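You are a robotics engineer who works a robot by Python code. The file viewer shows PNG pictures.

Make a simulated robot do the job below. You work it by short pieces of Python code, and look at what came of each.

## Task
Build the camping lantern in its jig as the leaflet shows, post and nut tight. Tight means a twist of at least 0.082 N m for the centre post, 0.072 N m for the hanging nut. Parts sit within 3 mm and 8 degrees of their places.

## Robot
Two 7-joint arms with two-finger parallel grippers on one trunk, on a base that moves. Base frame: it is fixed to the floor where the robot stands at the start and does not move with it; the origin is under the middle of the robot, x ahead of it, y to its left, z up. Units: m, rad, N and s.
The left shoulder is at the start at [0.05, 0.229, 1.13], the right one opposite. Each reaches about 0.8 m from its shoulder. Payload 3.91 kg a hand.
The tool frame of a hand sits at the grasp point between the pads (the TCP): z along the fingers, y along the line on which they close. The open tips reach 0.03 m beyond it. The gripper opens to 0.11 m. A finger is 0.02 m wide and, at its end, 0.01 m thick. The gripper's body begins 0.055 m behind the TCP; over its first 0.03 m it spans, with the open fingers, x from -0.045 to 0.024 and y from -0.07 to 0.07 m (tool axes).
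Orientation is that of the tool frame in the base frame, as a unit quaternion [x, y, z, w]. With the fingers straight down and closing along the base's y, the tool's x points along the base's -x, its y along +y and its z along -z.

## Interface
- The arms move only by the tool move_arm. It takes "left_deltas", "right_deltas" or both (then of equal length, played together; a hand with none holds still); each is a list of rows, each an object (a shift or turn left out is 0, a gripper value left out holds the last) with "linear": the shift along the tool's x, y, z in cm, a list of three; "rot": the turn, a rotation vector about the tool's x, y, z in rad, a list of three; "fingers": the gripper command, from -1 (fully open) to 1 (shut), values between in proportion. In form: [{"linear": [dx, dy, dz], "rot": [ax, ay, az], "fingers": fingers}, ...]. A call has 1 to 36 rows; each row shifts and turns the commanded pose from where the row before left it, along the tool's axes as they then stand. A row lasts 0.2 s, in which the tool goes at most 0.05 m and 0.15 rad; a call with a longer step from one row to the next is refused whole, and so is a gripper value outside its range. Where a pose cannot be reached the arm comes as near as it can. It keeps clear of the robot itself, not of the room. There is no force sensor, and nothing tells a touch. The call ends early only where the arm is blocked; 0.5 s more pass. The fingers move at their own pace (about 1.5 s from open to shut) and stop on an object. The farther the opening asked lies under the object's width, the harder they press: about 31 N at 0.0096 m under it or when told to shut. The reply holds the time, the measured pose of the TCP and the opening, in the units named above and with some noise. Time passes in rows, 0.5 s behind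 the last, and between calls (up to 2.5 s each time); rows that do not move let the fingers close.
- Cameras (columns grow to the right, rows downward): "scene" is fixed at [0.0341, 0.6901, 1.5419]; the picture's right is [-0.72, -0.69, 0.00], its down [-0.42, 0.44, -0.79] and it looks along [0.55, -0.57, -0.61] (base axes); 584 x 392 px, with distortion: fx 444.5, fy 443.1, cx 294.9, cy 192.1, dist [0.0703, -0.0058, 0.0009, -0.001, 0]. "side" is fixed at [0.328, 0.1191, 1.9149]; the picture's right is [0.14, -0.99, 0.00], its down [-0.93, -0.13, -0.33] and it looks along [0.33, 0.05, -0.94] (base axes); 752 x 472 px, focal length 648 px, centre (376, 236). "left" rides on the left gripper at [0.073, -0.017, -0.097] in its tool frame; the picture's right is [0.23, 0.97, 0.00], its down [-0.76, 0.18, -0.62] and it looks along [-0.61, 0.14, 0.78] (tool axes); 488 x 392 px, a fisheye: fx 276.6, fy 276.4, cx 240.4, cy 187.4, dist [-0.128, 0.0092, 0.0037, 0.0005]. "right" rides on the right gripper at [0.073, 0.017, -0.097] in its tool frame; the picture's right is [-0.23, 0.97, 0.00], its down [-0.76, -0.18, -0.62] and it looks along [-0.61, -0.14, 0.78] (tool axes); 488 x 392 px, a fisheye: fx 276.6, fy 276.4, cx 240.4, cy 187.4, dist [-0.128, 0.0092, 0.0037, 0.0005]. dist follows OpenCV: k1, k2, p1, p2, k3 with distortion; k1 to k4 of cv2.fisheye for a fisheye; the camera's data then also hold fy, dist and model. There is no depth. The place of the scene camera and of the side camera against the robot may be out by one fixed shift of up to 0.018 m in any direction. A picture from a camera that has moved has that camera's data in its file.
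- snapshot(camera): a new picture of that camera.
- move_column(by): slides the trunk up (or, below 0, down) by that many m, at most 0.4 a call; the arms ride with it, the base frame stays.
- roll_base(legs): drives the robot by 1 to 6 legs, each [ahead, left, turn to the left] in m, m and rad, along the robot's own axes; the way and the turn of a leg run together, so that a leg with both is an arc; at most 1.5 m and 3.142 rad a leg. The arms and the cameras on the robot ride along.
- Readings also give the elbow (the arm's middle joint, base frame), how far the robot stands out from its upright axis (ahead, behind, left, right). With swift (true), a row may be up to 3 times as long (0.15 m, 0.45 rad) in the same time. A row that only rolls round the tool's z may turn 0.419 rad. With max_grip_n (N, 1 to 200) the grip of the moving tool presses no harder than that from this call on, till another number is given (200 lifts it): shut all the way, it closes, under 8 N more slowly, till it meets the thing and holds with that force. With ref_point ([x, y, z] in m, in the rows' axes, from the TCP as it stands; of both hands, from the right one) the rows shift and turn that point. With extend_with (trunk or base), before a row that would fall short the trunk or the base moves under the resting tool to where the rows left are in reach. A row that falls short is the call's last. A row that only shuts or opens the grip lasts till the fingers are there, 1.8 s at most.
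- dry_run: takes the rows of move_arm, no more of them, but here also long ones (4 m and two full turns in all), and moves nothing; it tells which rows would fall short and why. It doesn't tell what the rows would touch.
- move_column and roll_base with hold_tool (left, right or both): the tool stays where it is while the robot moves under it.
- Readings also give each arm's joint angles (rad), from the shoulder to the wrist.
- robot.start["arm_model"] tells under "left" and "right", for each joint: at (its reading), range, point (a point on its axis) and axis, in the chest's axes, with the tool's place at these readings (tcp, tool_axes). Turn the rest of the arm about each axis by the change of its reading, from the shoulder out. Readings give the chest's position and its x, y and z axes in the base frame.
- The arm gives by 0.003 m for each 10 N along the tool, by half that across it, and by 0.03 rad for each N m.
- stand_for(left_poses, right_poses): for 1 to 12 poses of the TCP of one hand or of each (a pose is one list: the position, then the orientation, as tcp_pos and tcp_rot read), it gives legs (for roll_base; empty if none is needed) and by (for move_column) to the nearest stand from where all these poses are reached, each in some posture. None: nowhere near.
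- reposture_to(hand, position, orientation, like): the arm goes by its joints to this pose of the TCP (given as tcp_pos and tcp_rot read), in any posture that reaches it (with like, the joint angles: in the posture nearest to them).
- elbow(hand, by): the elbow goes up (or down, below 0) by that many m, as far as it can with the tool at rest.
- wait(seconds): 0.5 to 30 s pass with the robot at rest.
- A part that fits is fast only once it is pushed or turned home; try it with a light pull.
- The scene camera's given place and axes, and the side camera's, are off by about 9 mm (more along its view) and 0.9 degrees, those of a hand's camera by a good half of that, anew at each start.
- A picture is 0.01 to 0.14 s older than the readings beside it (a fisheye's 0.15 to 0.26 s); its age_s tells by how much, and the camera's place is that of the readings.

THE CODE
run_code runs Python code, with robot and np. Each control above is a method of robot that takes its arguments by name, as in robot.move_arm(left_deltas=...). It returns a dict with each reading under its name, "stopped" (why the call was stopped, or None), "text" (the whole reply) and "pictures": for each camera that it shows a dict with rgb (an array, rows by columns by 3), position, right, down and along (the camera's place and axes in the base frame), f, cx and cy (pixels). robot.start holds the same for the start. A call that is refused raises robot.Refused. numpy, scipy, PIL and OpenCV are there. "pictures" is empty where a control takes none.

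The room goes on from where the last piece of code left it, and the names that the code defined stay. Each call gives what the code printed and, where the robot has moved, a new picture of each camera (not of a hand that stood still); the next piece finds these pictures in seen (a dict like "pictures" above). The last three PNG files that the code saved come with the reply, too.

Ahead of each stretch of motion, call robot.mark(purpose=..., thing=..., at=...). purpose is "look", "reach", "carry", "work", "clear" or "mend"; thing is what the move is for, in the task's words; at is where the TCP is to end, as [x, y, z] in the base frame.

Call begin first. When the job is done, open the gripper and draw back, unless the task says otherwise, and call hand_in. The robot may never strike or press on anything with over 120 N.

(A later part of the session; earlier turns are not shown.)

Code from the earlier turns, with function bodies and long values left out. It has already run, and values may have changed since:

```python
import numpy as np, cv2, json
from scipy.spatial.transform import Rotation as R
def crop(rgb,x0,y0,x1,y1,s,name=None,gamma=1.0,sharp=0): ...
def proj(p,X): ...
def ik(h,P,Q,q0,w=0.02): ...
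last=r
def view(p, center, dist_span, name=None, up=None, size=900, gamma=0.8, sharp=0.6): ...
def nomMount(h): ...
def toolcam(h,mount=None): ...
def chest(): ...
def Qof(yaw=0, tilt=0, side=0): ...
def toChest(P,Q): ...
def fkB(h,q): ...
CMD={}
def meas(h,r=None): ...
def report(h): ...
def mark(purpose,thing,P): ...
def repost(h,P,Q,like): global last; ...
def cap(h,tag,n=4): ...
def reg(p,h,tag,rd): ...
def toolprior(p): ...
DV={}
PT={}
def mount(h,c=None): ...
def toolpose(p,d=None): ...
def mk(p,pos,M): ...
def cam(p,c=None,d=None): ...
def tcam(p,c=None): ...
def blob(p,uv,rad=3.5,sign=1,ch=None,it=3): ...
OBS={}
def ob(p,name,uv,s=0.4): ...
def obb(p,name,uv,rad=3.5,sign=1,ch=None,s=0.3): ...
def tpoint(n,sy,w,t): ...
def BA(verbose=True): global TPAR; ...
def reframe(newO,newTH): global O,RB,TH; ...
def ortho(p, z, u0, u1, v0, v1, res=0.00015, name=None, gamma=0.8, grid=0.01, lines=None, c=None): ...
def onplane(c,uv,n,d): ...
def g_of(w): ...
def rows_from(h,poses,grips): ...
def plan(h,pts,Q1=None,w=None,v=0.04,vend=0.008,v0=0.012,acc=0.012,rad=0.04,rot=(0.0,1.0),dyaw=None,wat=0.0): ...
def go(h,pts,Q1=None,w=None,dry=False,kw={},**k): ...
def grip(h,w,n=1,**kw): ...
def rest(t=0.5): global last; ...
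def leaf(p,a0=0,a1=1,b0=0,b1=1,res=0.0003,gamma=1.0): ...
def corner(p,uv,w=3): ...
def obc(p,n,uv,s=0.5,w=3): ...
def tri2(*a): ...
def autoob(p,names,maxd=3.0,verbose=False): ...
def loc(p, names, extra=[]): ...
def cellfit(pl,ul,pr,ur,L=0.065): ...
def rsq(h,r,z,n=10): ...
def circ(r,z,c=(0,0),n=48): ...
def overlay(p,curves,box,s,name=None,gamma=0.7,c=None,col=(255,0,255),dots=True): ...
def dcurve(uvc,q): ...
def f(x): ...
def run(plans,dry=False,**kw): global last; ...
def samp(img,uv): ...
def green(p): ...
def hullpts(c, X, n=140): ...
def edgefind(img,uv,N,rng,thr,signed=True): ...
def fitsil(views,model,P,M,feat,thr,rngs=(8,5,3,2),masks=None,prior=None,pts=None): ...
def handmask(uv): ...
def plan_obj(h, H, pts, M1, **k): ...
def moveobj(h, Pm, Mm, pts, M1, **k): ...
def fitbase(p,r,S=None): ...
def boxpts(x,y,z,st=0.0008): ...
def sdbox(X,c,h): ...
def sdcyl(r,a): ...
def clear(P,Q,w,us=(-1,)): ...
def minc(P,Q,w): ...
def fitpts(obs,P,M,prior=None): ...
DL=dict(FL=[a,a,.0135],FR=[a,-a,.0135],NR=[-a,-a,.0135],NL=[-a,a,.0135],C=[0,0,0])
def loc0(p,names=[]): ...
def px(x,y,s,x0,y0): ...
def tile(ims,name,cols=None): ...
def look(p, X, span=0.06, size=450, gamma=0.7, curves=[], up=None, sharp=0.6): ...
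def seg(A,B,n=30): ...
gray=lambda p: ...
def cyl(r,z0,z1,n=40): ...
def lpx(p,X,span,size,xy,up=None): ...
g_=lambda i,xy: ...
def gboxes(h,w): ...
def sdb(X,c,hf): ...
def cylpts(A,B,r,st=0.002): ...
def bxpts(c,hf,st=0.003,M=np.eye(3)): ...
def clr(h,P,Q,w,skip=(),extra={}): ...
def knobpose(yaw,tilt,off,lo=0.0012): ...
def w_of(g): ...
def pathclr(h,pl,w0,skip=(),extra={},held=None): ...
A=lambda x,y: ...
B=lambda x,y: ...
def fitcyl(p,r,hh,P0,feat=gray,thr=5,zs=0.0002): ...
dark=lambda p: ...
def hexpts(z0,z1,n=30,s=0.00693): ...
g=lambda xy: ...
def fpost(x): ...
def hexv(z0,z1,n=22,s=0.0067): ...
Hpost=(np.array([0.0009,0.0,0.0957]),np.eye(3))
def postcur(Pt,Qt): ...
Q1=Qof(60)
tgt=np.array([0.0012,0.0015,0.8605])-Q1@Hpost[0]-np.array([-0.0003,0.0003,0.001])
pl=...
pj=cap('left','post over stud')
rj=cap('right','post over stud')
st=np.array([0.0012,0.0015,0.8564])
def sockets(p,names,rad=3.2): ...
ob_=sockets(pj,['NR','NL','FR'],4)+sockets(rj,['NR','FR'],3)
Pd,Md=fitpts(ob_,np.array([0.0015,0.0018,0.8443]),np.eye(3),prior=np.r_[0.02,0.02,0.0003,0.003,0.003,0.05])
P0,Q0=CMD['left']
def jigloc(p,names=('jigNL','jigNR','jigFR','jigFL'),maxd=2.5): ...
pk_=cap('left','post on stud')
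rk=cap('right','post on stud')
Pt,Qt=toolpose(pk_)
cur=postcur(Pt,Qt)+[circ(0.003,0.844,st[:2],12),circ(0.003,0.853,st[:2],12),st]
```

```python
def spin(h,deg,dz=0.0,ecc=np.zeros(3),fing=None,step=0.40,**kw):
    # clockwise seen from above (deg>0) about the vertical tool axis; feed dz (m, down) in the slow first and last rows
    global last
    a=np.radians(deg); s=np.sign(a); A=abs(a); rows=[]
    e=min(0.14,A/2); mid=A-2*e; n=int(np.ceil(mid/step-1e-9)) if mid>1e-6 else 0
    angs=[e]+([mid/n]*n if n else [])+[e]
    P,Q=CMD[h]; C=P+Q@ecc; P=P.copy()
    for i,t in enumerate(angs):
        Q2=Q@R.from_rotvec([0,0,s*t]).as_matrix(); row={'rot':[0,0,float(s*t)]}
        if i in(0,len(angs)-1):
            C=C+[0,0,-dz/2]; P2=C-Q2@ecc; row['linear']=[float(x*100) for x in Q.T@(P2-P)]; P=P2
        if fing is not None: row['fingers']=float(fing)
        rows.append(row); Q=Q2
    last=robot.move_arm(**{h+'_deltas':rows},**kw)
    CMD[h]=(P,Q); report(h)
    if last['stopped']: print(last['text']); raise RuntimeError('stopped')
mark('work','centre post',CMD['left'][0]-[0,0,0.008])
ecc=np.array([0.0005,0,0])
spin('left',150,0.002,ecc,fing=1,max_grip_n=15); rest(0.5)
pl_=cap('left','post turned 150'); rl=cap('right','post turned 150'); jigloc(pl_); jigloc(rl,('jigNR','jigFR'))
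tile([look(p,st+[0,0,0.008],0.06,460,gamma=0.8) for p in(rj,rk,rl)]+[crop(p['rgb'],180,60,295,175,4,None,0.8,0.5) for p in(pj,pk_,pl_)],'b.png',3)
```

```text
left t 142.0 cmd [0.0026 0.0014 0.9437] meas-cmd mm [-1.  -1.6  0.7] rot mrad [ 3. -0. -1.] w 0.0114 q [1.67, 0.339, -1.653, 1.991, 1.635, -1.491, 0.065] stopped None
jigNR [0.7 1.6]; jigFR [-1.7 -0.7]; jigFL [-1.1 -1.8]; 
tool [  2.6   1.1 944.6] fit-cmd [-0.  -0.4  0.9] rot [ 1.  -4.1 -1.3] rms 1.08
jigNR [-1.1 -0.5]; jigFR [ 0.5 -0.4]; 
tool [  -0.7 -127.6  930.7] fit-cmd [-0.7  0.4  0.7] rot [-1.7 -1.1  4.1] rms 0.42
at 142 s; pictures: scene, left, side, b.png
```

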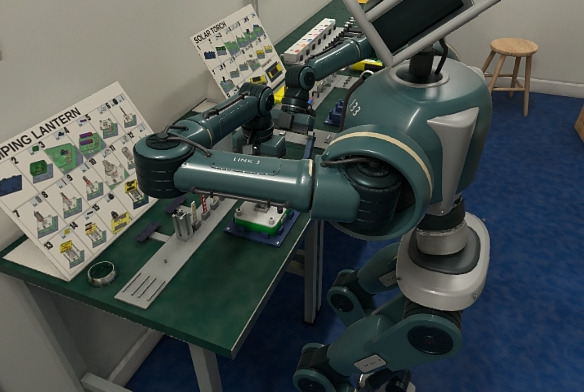

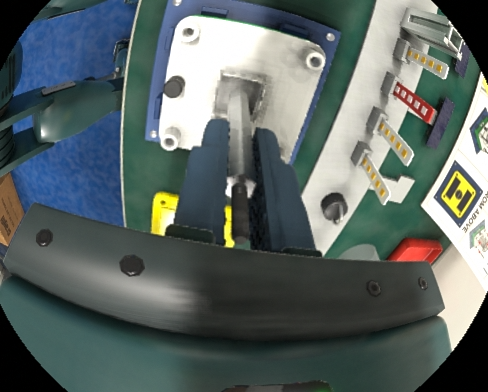

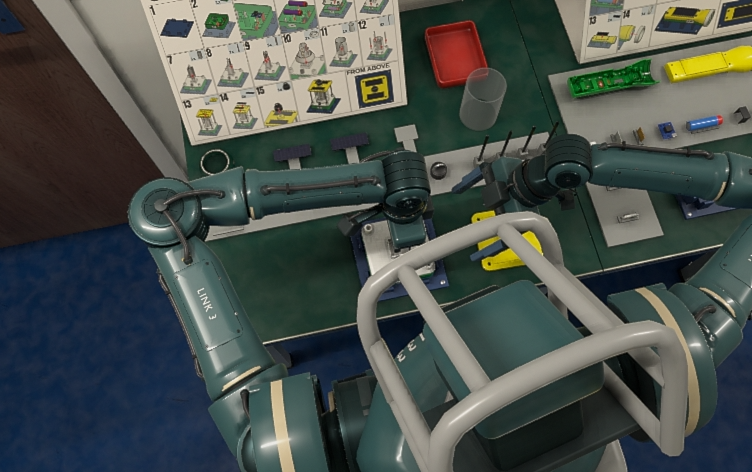

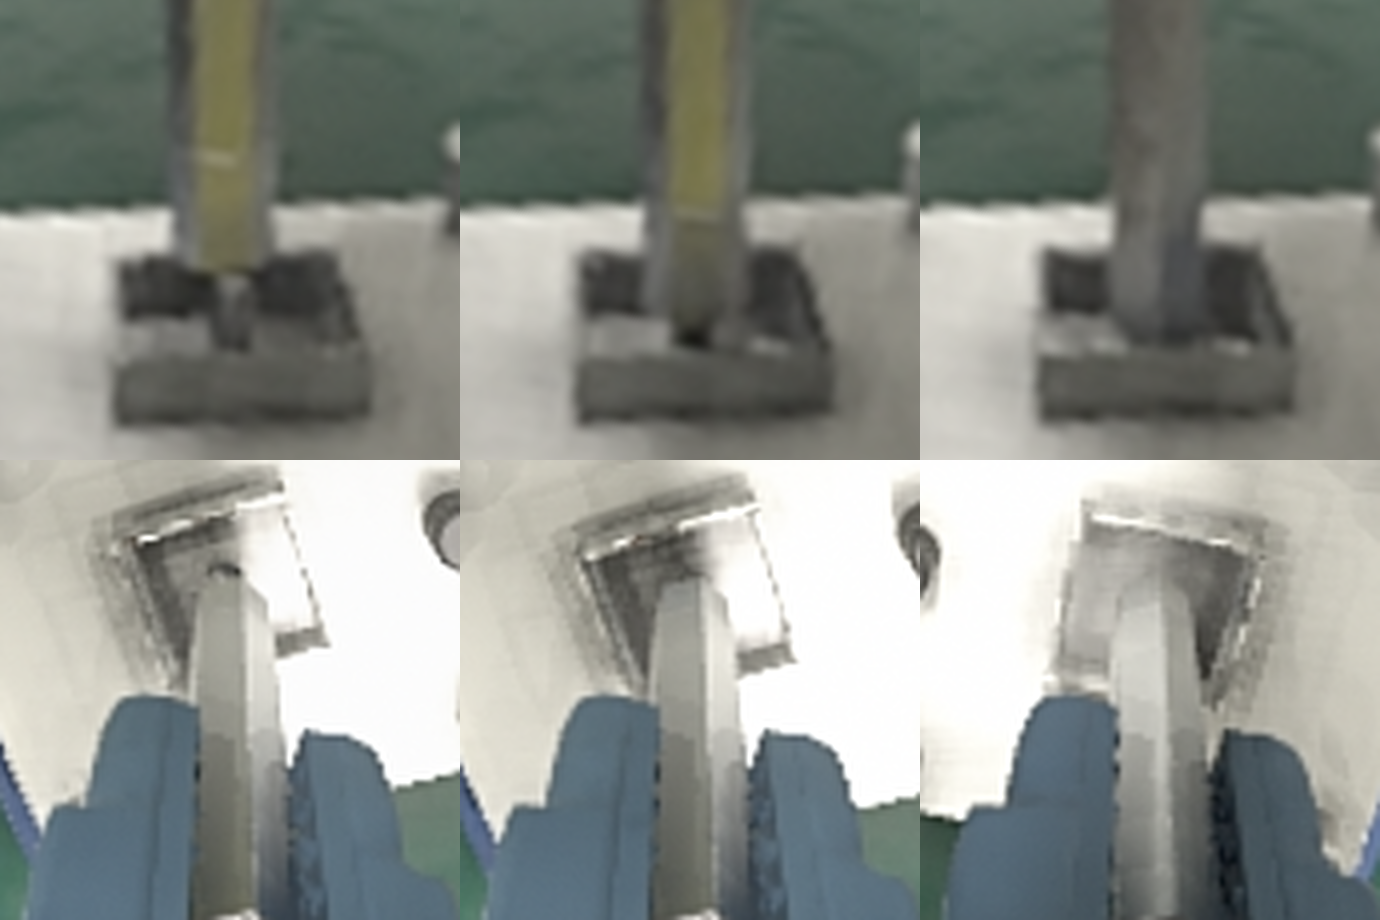

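```python
spin('left',165,0.0035,ecc,fing=1); rest(0.5)
pm=cap('left','post turned 315'); rm=cap('right','post turned 315'); jigloc(pm); jigloc(rm,('jigNR','jigFR'))
tile([look(p,st+[0,0,0.008],0.06,460,gamma=0.8) for p in(rk,rl,rm)]+[crop(p['rgb'],180,70,295,250,4,None,0.8,0.5) for p in(pk_,pl_,pm)],'b.png',3)
```

```text
left t 144.7 cmd [0.0025 0.0024 0.9402] meas-cmd mm [ 0.1 -1.3  1.4] rot mrad [-3. -3.  2.] w 0.0114 q [1.632, 0.347, -1.613, 2.0, 1.613, -1.525, -2.808] stopped None
jigFL [-1.2  0.1]; 
tool [  1.9   2.1 940.6] fit-cmd [-0.6 -0.3  0.4] rot [-2.9 -3.   3.7] rms 0.17
jigNR [-1.1 -0.4]; jigFR [ 0.4 -0.5]; 
tool [  -0.9 -127.6  930.7] fit-cmd [-0.9  0.4  0.7] rot [-1.6 -1.3  4.2] rms 0.39
at 145 s; pictures: scene, left, side, b.png
```

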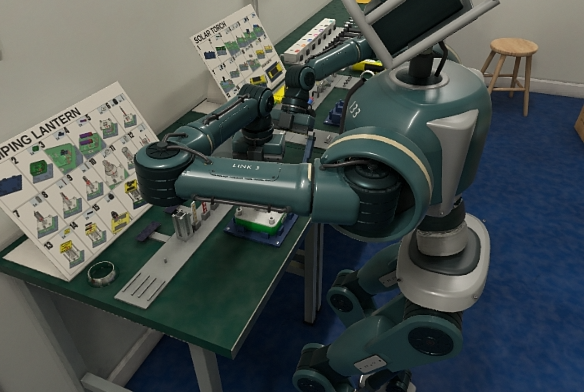

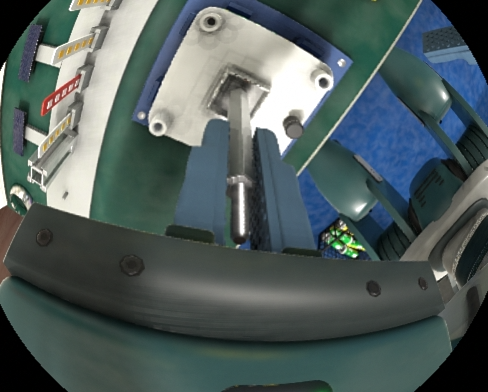

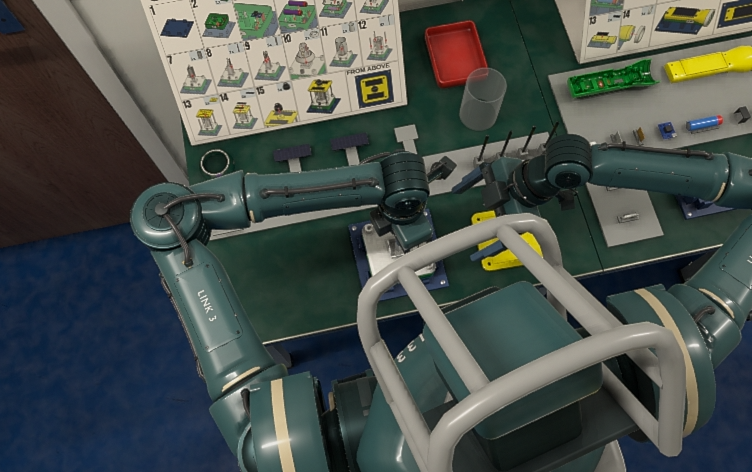

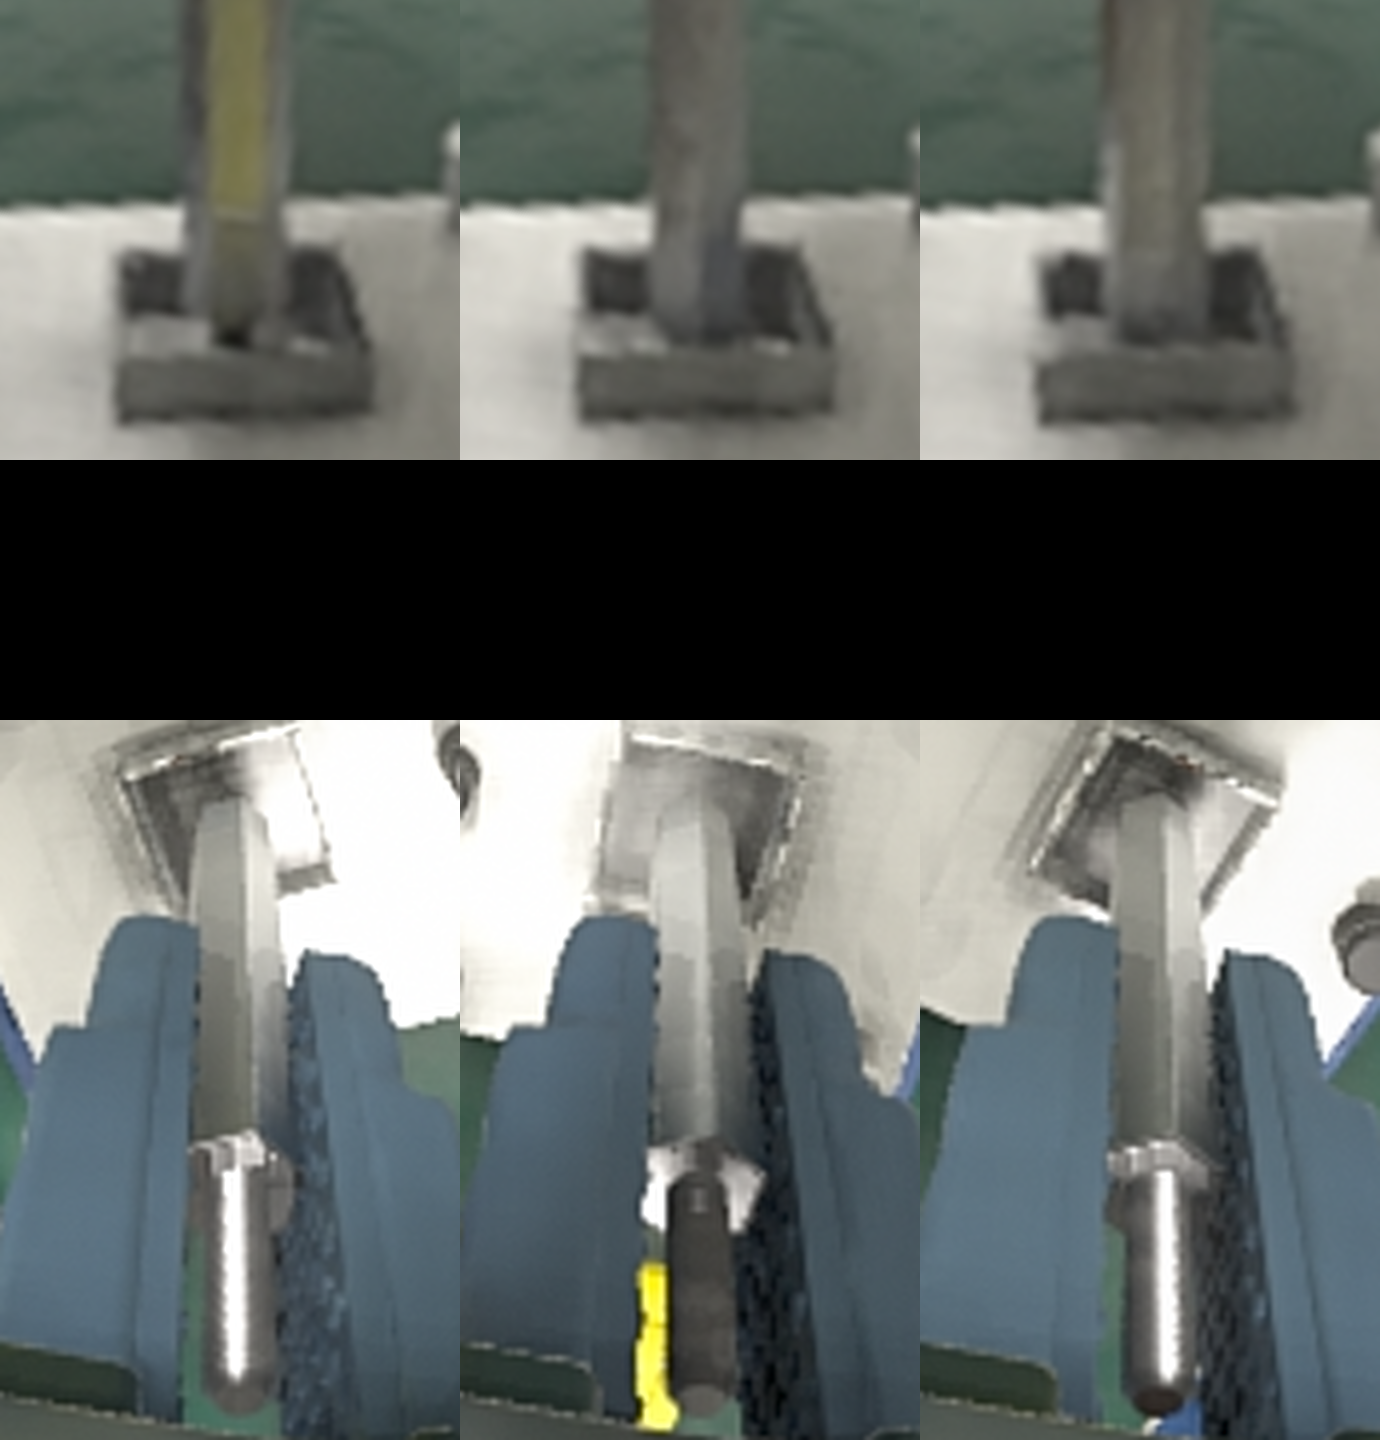

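```python
grip('left',0.024,1)
spin('left',-300,0.0,np.zeros(3),fing=g_of(0.024)); rest(0.5)
pn=cap('left','post regrip'); rn=cap('right','post regrip'); jigloc(pn); jigloc(rn,('jigNR','jigFR'))
tile([look(p,st+[0,0,0.045],0.12,720,gamma=0.8) for p in(rn,)]+[crop(p['rgb'],180,70,295,250,4,None,0.8,0.5) for p in(pn,)],'b.png')
```

```text
left t 145.7 cmd [0.0025 0.0024 0.9402] meas-cmd mm [-0.2 -0.5 -1.2] rot mrad [-3. -3.  4.] w 0.0242 q [1.632, 0.347, -1.614, 2.0, 1.609, -1.524, -2.808] stopped None
left t 149.4 cmd [0.0025 0.0024 0.9402] meas-cmd mm [-0.3 -0.6 -1. ] rot mrad [ 0. -2.  3.] w 0.0242 q [1.749, 0.335, -1.717, 1.998, 1.686, -1.422, 2.421] stopped None
jigFR [-0.   1.2]; 
tool [  2.1   2.1 939.9] fit-cmd [-0.4 -0.3 -0.3] rot [-0.2 -3.1  1.8] rms 0.18
jigNR [-1.  -0.5]; jigFR [ 0.6 -0.4]; 
tool [  -0.7 -127.7  930.7] fit-cmd [-0.7  0.3  0.7] rot [-1.6 -1.2  4.1] rms 0.43
at 150 s; pictures: scene, left, side, b.png
```

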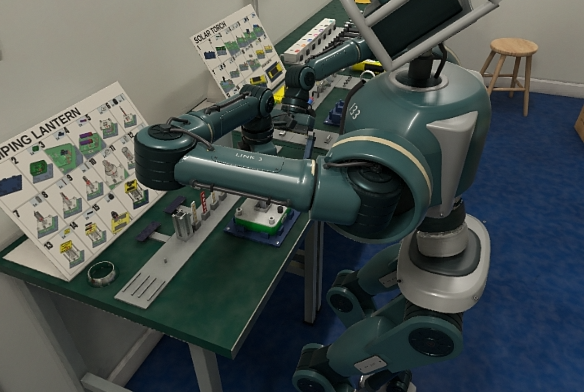

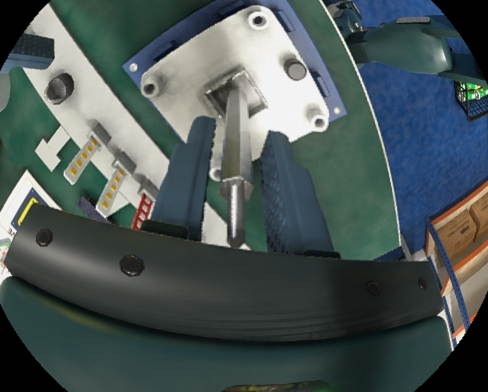

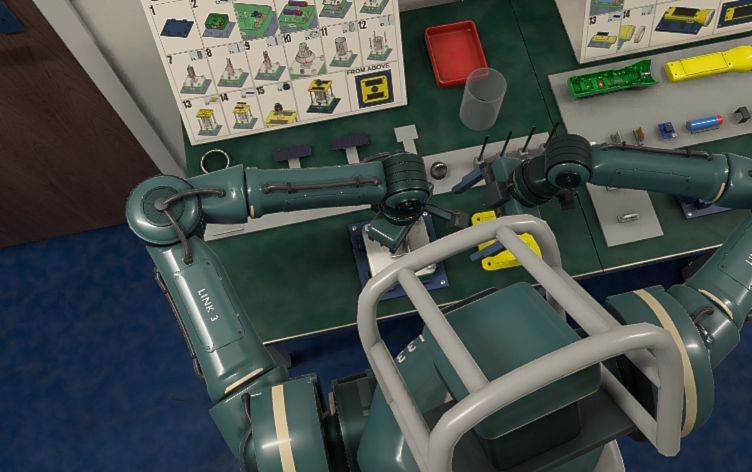

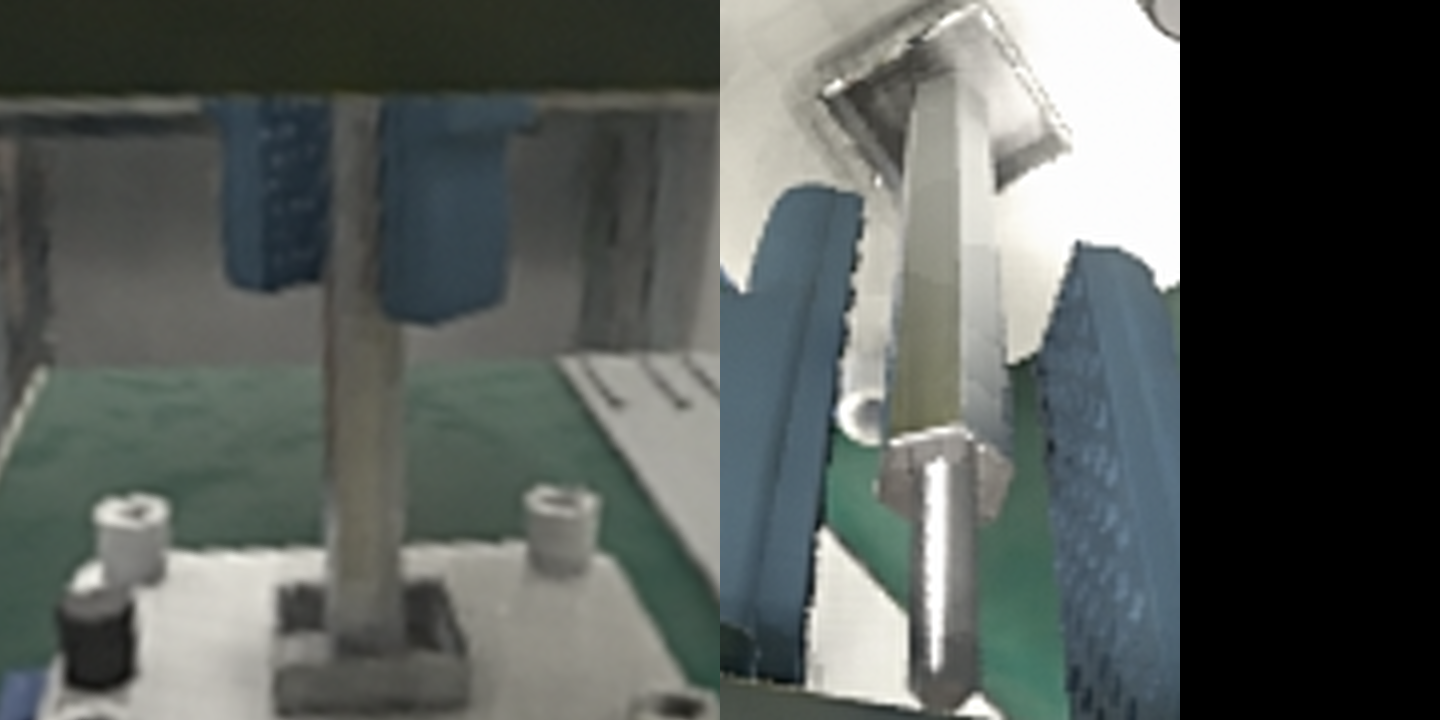

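```python
grip('left',0,1,max_grip_n=15)
spin('left',170,0.002,np.zeros(3),fing=1); rest(0.5)
po=cap('left','post turned 485'); ro=cap('right','post turned 485'); jigloc(po); jigloc(ro,('jigNR','jigFR'))
tile([look(p,st+[0,0,0.045],0.12,720,gamma=0.8) for p in(ro,)]+[crop(p['rgb'],180,70,295,250,4,None,0.8,0.5) for p in(po,)],'b.png')
```

```text
left t 151.1 cmd [0.0025 0.0024 0.9402] meas-cmd mm [-0.3 -0.5 -1. ] rot mrad [ 1. -4.  2.] w 0.0114 q [1.747, 0.335, -1.717, 1.998, 1.686, -1.422, 2.419] stopped None
left t 153.3 cmd [0.0025 0.0024 0.9382] meas-cmd mm [-0.2 -0.8  0.5] rot mrad [ 1. -2.  1.] w 0.0114 q [1.642, 0.342, -1.644, 1.997, 1.611, -1.497, -0.543] stopped None
jigNL [ 1.6 -2.9]; jigFR [-0.1 -0. ]; 
tool [  1.4   1.9 939.7] fit-cmd [-1.1 -0.5  1.5] rot [-0.4 -2.3  2.1] rms 0.8
jigNR [-1.2 -0.4]; jigFR [ 0.6 -0.4]; 
tool [  -0.9 -127.6  930.7] fit-cmd [-0.9  0.4  0.7] rot [-1.7 -1.2  4.3] rms 0.45
at 154 s; pictures: scene, left, side, b.png
```

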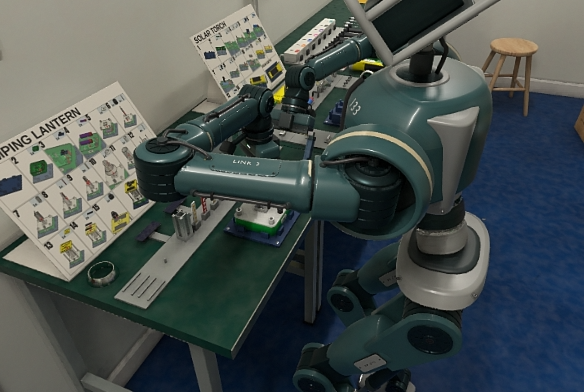

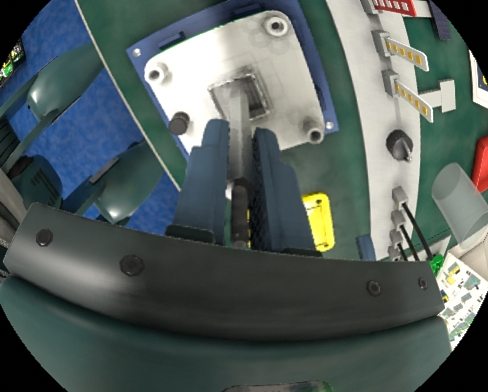

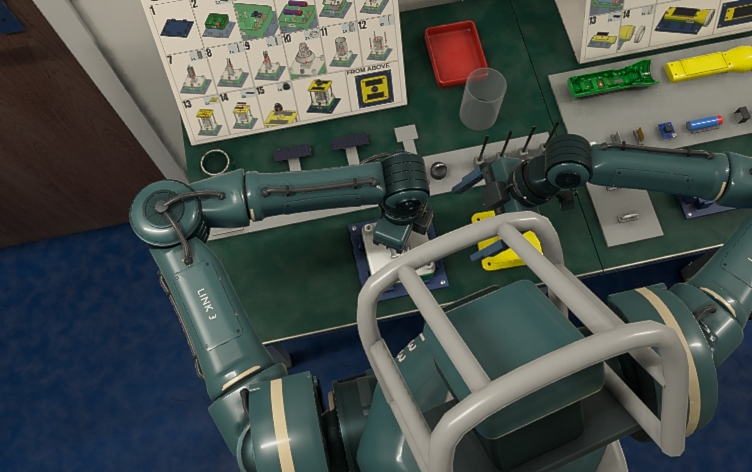

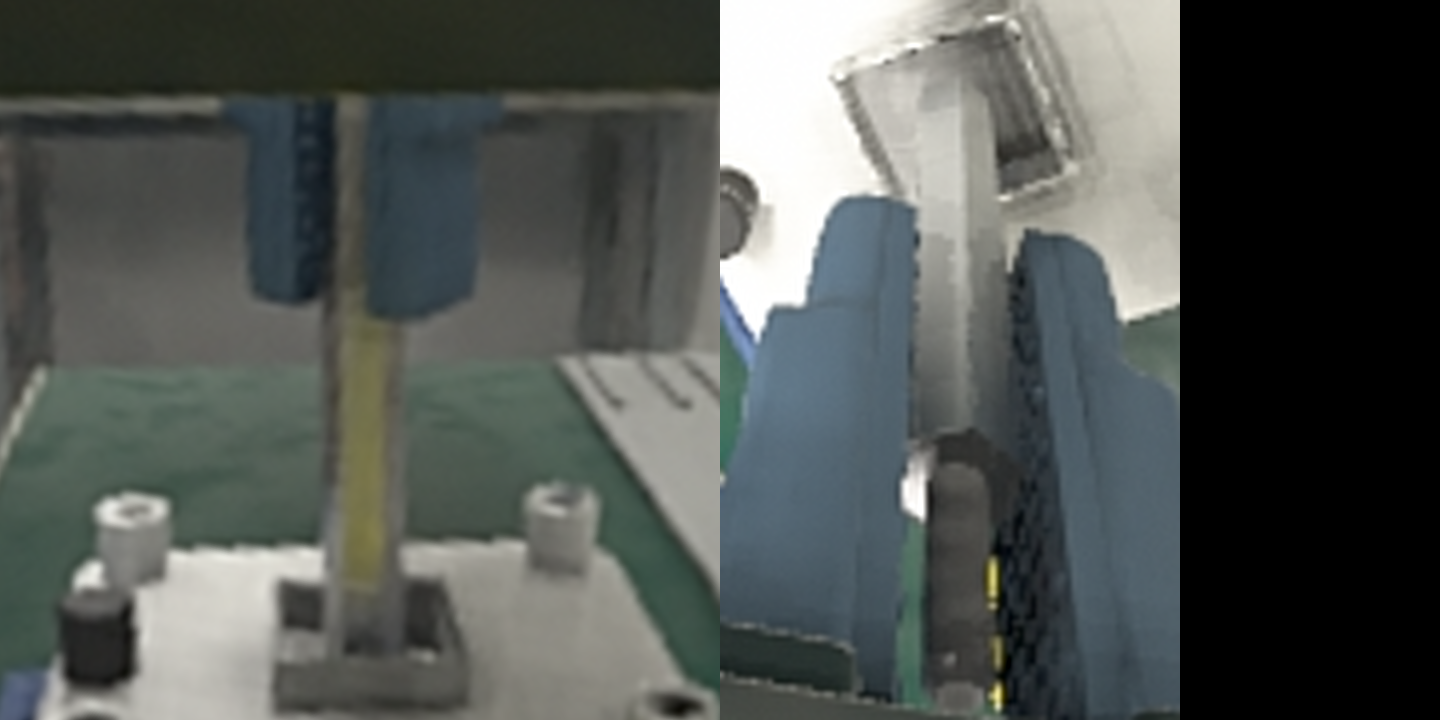

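```python
def zprof(p,u,v,z0=0.850,z1=0.885,du=0.002):
    zs=np.arange(z0,z1,0.0001); out=0
    for d in np.linspace(-du,du,5):
        uv=proj(cam(p),np.c_[np.full(len(zs),u+d),np.full(len(zs),v),zs]).astype(np.float32)
        out=out+cv2.remap(np.asarray(p['rgb'],np.float32),uv[None,:,0],uv[None,:,1],cv2.INTER_CUBIC)[0]
    return zs,out/5
ims=[]
for p in (rj,rk,rl,rm,rn,ro):
    zs=np.arange(0.885,0.840,-0.00006); us=np.arange(-0.008,0.011,0.00008); U,Z=np.meshgrid(us,zs)
    uv=proj(cam(p),np.c_[U.ravel(),np.full(U.size,-0.0048),Z.ravel()]).reshape(U.shape+(2,)).astype(np.float32)
    a=cv2.remap(np.asarray(p['rgb'],np.float32),uv[...,0],uv[...,1],cv2.INTER_LANCZOS4); a=np.clip((a-40)*2.4,0,255).astype(np.uint8)
    for z in np.arange(0.842,0.885,0.002):
        y=int((0.885-z)/0.00006); cv2.line(a,(0,y),(8,y),(255,0,255),1); cv2.putText(a,'%d'%round(z*1e3),(10,y+4),0,0.35,(255,0,255),1)
    ims.append(a)
tile(ims,'a.png')
```

```text
at 154 s; pictures: a.png
```

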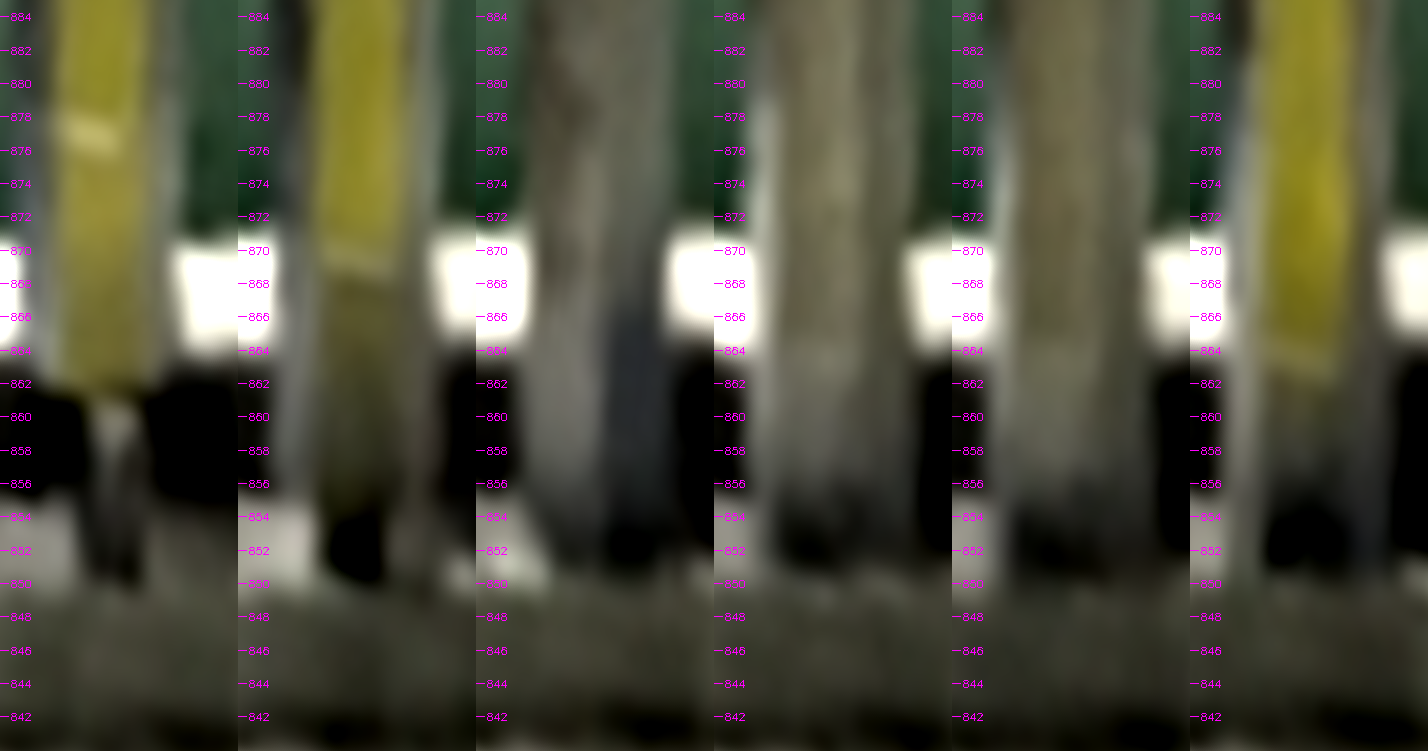

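```python
def groove(ps,name='a.png',z0=0.850,z1=0.875):
    ims=[]
    for p in ps:
        zs=np.arange(z1,z0,-0.00006); us=np.arange(-0.008,0.011,0.00008); U,Z=np.meshgrid(us,zs)
        uv=proj(cam(p),np.c_[U.ravel(),np.full(U.size,-0.0048),Z.ravel()]).reshape(U.shape+(2,)).astype(np.float32)
        a=cv2.remap(np.asarray(p['rgb'],np.float32),uv[...,0],uv[...,1],cv2.INTER_LANCZOS4); a=np.clip((a-40)*2.4,0,255).astype(np.uint8)
        for z in np.arange(z0,z1,0.002):
            y=int((z1-z)/0.00006); cv2.line(a,(0,y),(8,y),(255,0,255),1); cv2.putText(a,'%d'%round(z*1e3),(10,y+4),0,0.35,(255,0,255),1)
        ims.append(a)
    return ims
spin('left',135,0.0004,np.zeros(3),fing=1); rest(0.5)
pq=cap('left','post turned 620'); rq=cap('right','post turned 620'); jigloc(rq,('jigNR','jigFR'))
tile(groove([ro,rq])+[crop(p['rgb'],210,70,270,250,3,None,0.8,0.5) for p in(po,pq)],'b.png')
```

```text
left t 155.8 cmd [0.0025 0.0024 0.9378] meas-cmd mm [ 0.  -1.1  1.1] rot mrad [-3.  3. -4.] w 0.0114 q [1.588, 0.346, -1.613, 1.993, 1.573, -1.531, -2.906] stopped None
jigNR [-1.4 -0.6]; jigFR [ 0.3 -0.6]; 
tool [  -1.1 -127.5  931. ] fit-cmd [-1.1  0.5  1. ] rot [-2.5 -2.   4.1] rms 0.45
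at 156 s; pictures: scene, left, side, b.png
```

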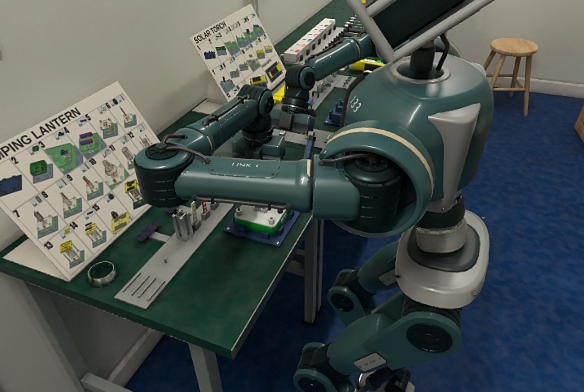

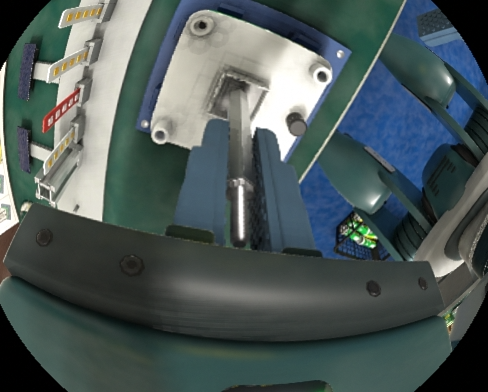

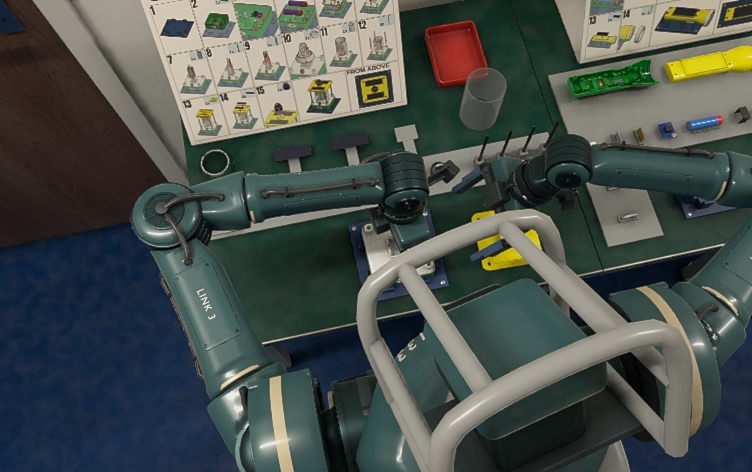

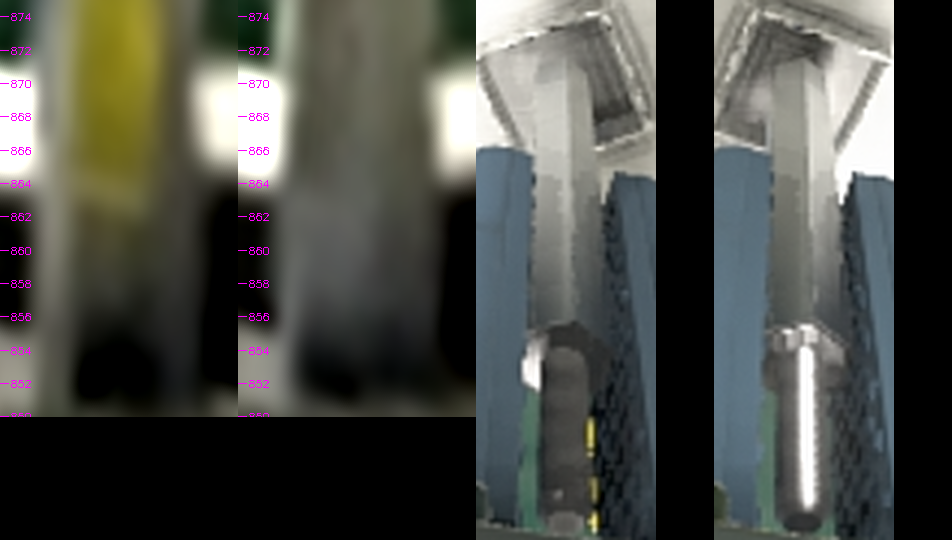

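```python
grip('left',0.024,1)
spin('left',-300,0.0,np.zeros(3),fing=g_of(0.024))
grip('left',0,1,max_grip_n=15)
spin('left',285,0.0025,np.zeros(3),fing=1); rest(0.5)
pr_=cap('left','post turned 905'); rr=cap('right','post turned 905'); jigloc(rr,('jigNR','jigFR'))
for p in(rk,rr): DV[p['id']]=DV[ro['id']].copy()
tile(groove([rk,ro,rr])+[crop(p['rgb'],210,70,270,250,3,None,0.8,0.5) for p in(po,pq,pr_)],'b.png')
```

```text
left t 156.8 cmd [0.0025 0.0024 0.9378] meas-cmd mm [-0.8 -0.7  0.6] rot mrad [-1.  2.  2.] w 0.0235 q [1.587, 0.342, -1.614, 1.991, 1.571, -1.529, -2.899] stopped None
left t 160.4 cmd [0.0025 0.0024 0.9378] meas-cmd mm [-1.3 -0.6  1.2] rot mrad [-1. -6.  2.] w 0.0235 q [1.567, 0.346, -1.609, 2.0, 1.545, -1.538, 2.342] stopped None
left t 161.4 cmd [0.0025 0.0024 0.9378] meas-cmd mm [-0.9 -0.7  1.2] rot mrad [ 3. -6.  3.] w 0.0116 q [1.566, 0.344, -1.607, 1.997, 1.546, -1.539, 2.344] stopped None
left t 164.6 cmd [0.0025 0.0024 0.9353] meas-cmd mm [-1.8 -0.6  2.8] rot mrad [ 0. -3. -0.] w 0.0116 q [1.559, 0.344, -1.623, 1.993, 1.538, -1.525, -2.637] stopped None
jigNR [-1.3 -0.6]; jigFR [ 0.3 -0.5]; 
tool [  -1.  -127.6  930.8] fit-cmd [-1.   0.4  0.8] rot [-2.4 -1.7  4.1] rms 0.43
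at 165 s; pictures: scene, left, side, b.png
```

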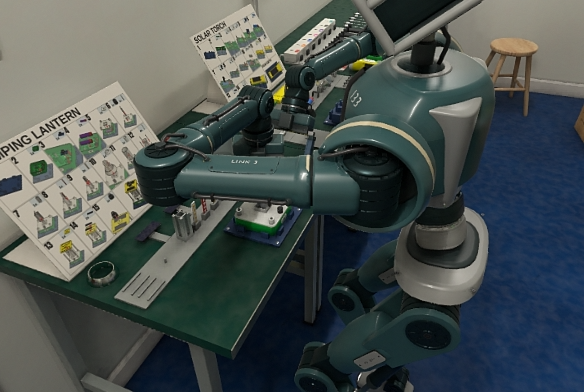

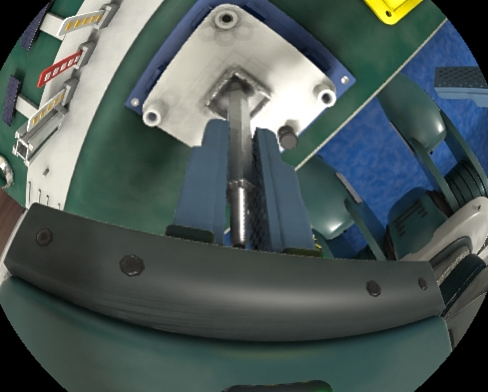

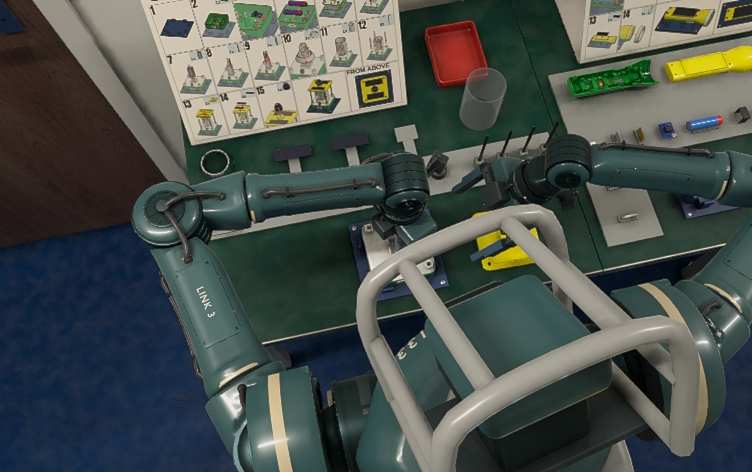

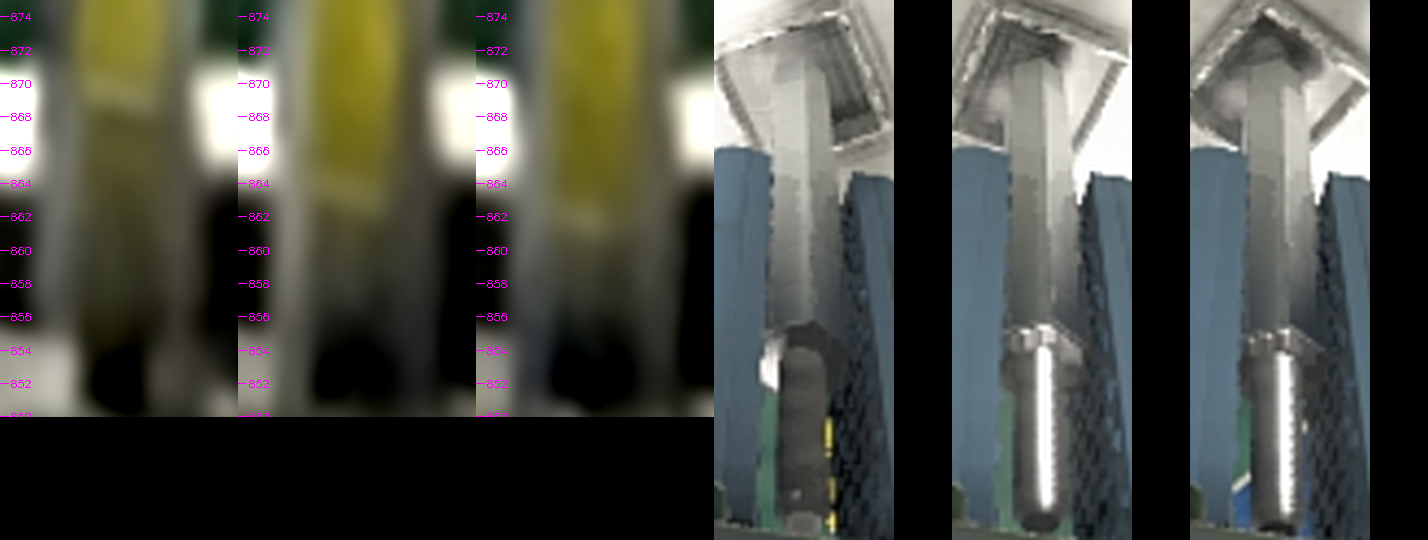

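```python
grip('left',0.024,1)
spin('left',-300,-0.0012,np.zeros(3),fing=g_of(0.024))
grip('left',0,1,max_grip_n=15)
spin('left',300,0.0012,np.zeros(3),fing=1); rest(0.5)
ps=cap('left','post turned 1205'); rs=cap('right','post turned 1205'); DV[rs['id']]=DV[ro['id']].copy(); jigloc(rs,('jigNR','jigFR'))
tile(groove([ro,rr,rs])+[crop(p['rgb'],210,70,270,250,3,None,0.8,0.5) for p in(pq,pr_,ps)],'b.png')
```

```text
left t 165.6 cmd [0.0025 0.0024 0.9353] meas-cmd mm [-1.7  0.4  2.4] rot mrad [ 3.  0. -5.] w 0.0233 q [1.557, 0.344, -1.625, 1.993, 1.534, -1.524, -2.639] stopped None
left t 169.2 cmd [0.0025 0.0024 0.9365] meas-cmd mm [-1.8 -0.6 -0.2] rot mrad [ 2.  1. -2.] w 0.0233 q [1.454, 0.34, -1.517, 1.991, 1.475, -1.63, 2.594] stopped None
left t 170.1 cmd [0.0025 0.0024 0.9365] meas-cmd mm [-2.   0.  -0.1] rot mrad [ 1. -2.  1.] w 0.0115 q [1.454, 0.342, -1.517, 1.993, 1.475, -1.63, 2.595] stopped None
left t 173.5 cmd [0.0025 0.0024 0.9353] meas-cmd mm [-0.9 -0.4  0.6] rot mrad [-1. -1.  1.] w 0.0114 q [1.548, 0.346, -1.625, 1.995, 1.524, -1.522, -2.635] stopped None
jigNR [-0.5 -0.1]; jigFR [ 0.5 -0.1]; 
tool [  -0.7 -127.6  930.7] fit-cmd [-0.7  0.4  0.7] rot [-1.6 -1.2  4.2] rms 0.39
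at 174 s; pictures: scene, side, b.png
```

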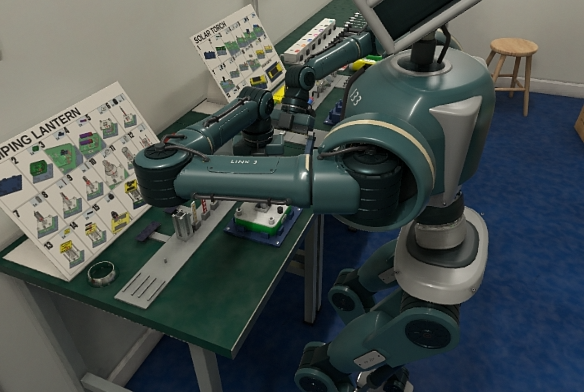

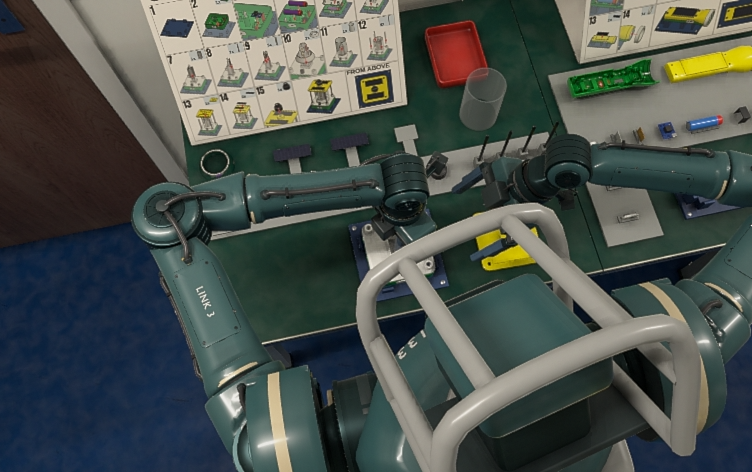

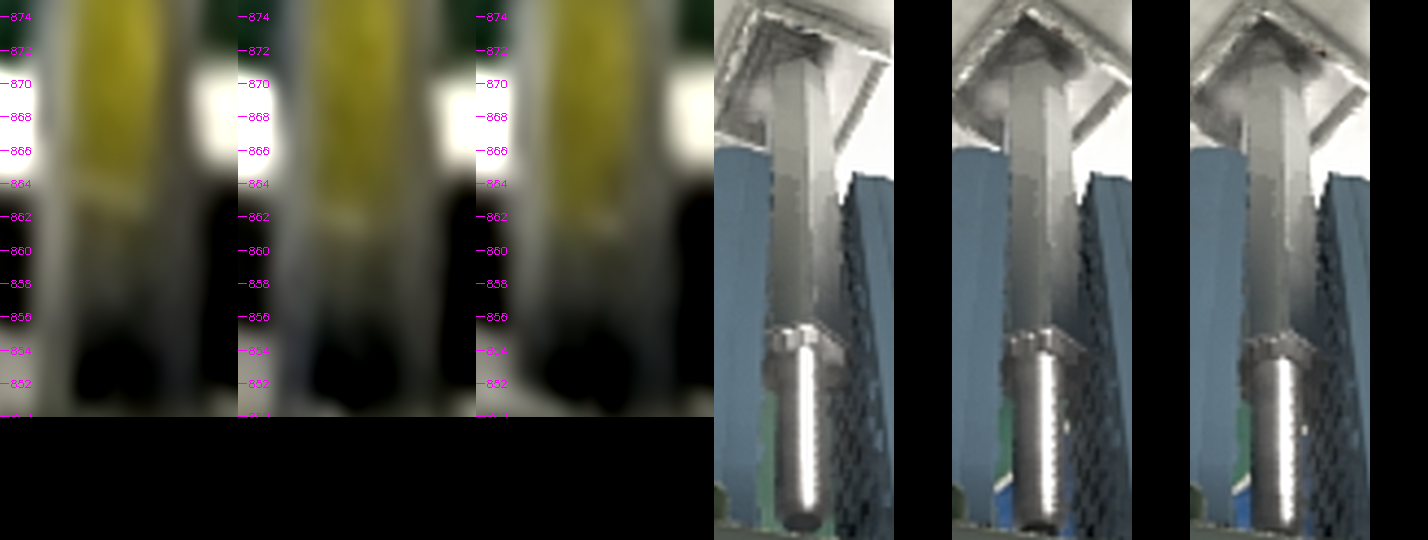

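```python
grip('left',0.024,1)
spin('left',-300,0.0,np.zeros(3),fing=g_of(0.024))
grip('left',0,1,max_grip_n=15)
spin('left',315,0.0012,np.zeros(3),fing=1); rest(0.5)
pt_=cap('left','post turned 1520'); rt=cap('right','post turned 1520'); DV[rt['id']]=DV[ro['id']].copy(); jigloc(rt,('jigNR','jigFR'))
tile(groove([rr,rs,rt])+[crop(p['rgb'],210,70,270,250,3,None,0.8,0.5) for p in(pq,ps,pt_)],'b.png')
```

```text
left t 174.5 cmd [0.0025 0.0024 0.9353] meas-cmd mm [-0.9 -0.5  0.6] rot mrad [ 0. -3.  3.] w 0.0233 q [1.546, 0.346, -1.623, 1.995, 1.524, -1.524, -2.634] stopped None
left t 177.9 cmd [0.0025 0.0024 0.9353] meas-cmd mm [-1.7 -1.1  0.5] rot mrad [4. 1. 1.] w 0.0233 q [1.445, 0.34, -1.524, 1.988, 1.464, -1.627, 2.594] stopped None
left t 178.9 cmd [0.0025 0.0024 0.9353] meas-cmd mm [-2.2 -1.1  0.4] rot mrad [ 3. -1.  1.] w 0.0116 q [1.445, 0.34, -1.525, 1.991, 1.463, -1.627, 2.595] stopped None
left t 182.6 cmd [0.0025 0.0024 0.9341] meas-cmd mm [-1.1 -0.7  0.1] rot mrad [ 2.  1. -2.] w 0.0132 q [1.557, 0.34, -1.625, 1.99, 1.536, -1.524, -2.897] stopped None
jigNR [-0.9 -0.2]; jigFR [ 0.3 -0.1]; 
tool [  -1.1 -127.6  930.8] fit-cmd [-1.1  0.4  0.8] rot [-2.3 -1.7  4.2] rms 0.44
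at 183 s; pictures: scene, left, side, b.png
```

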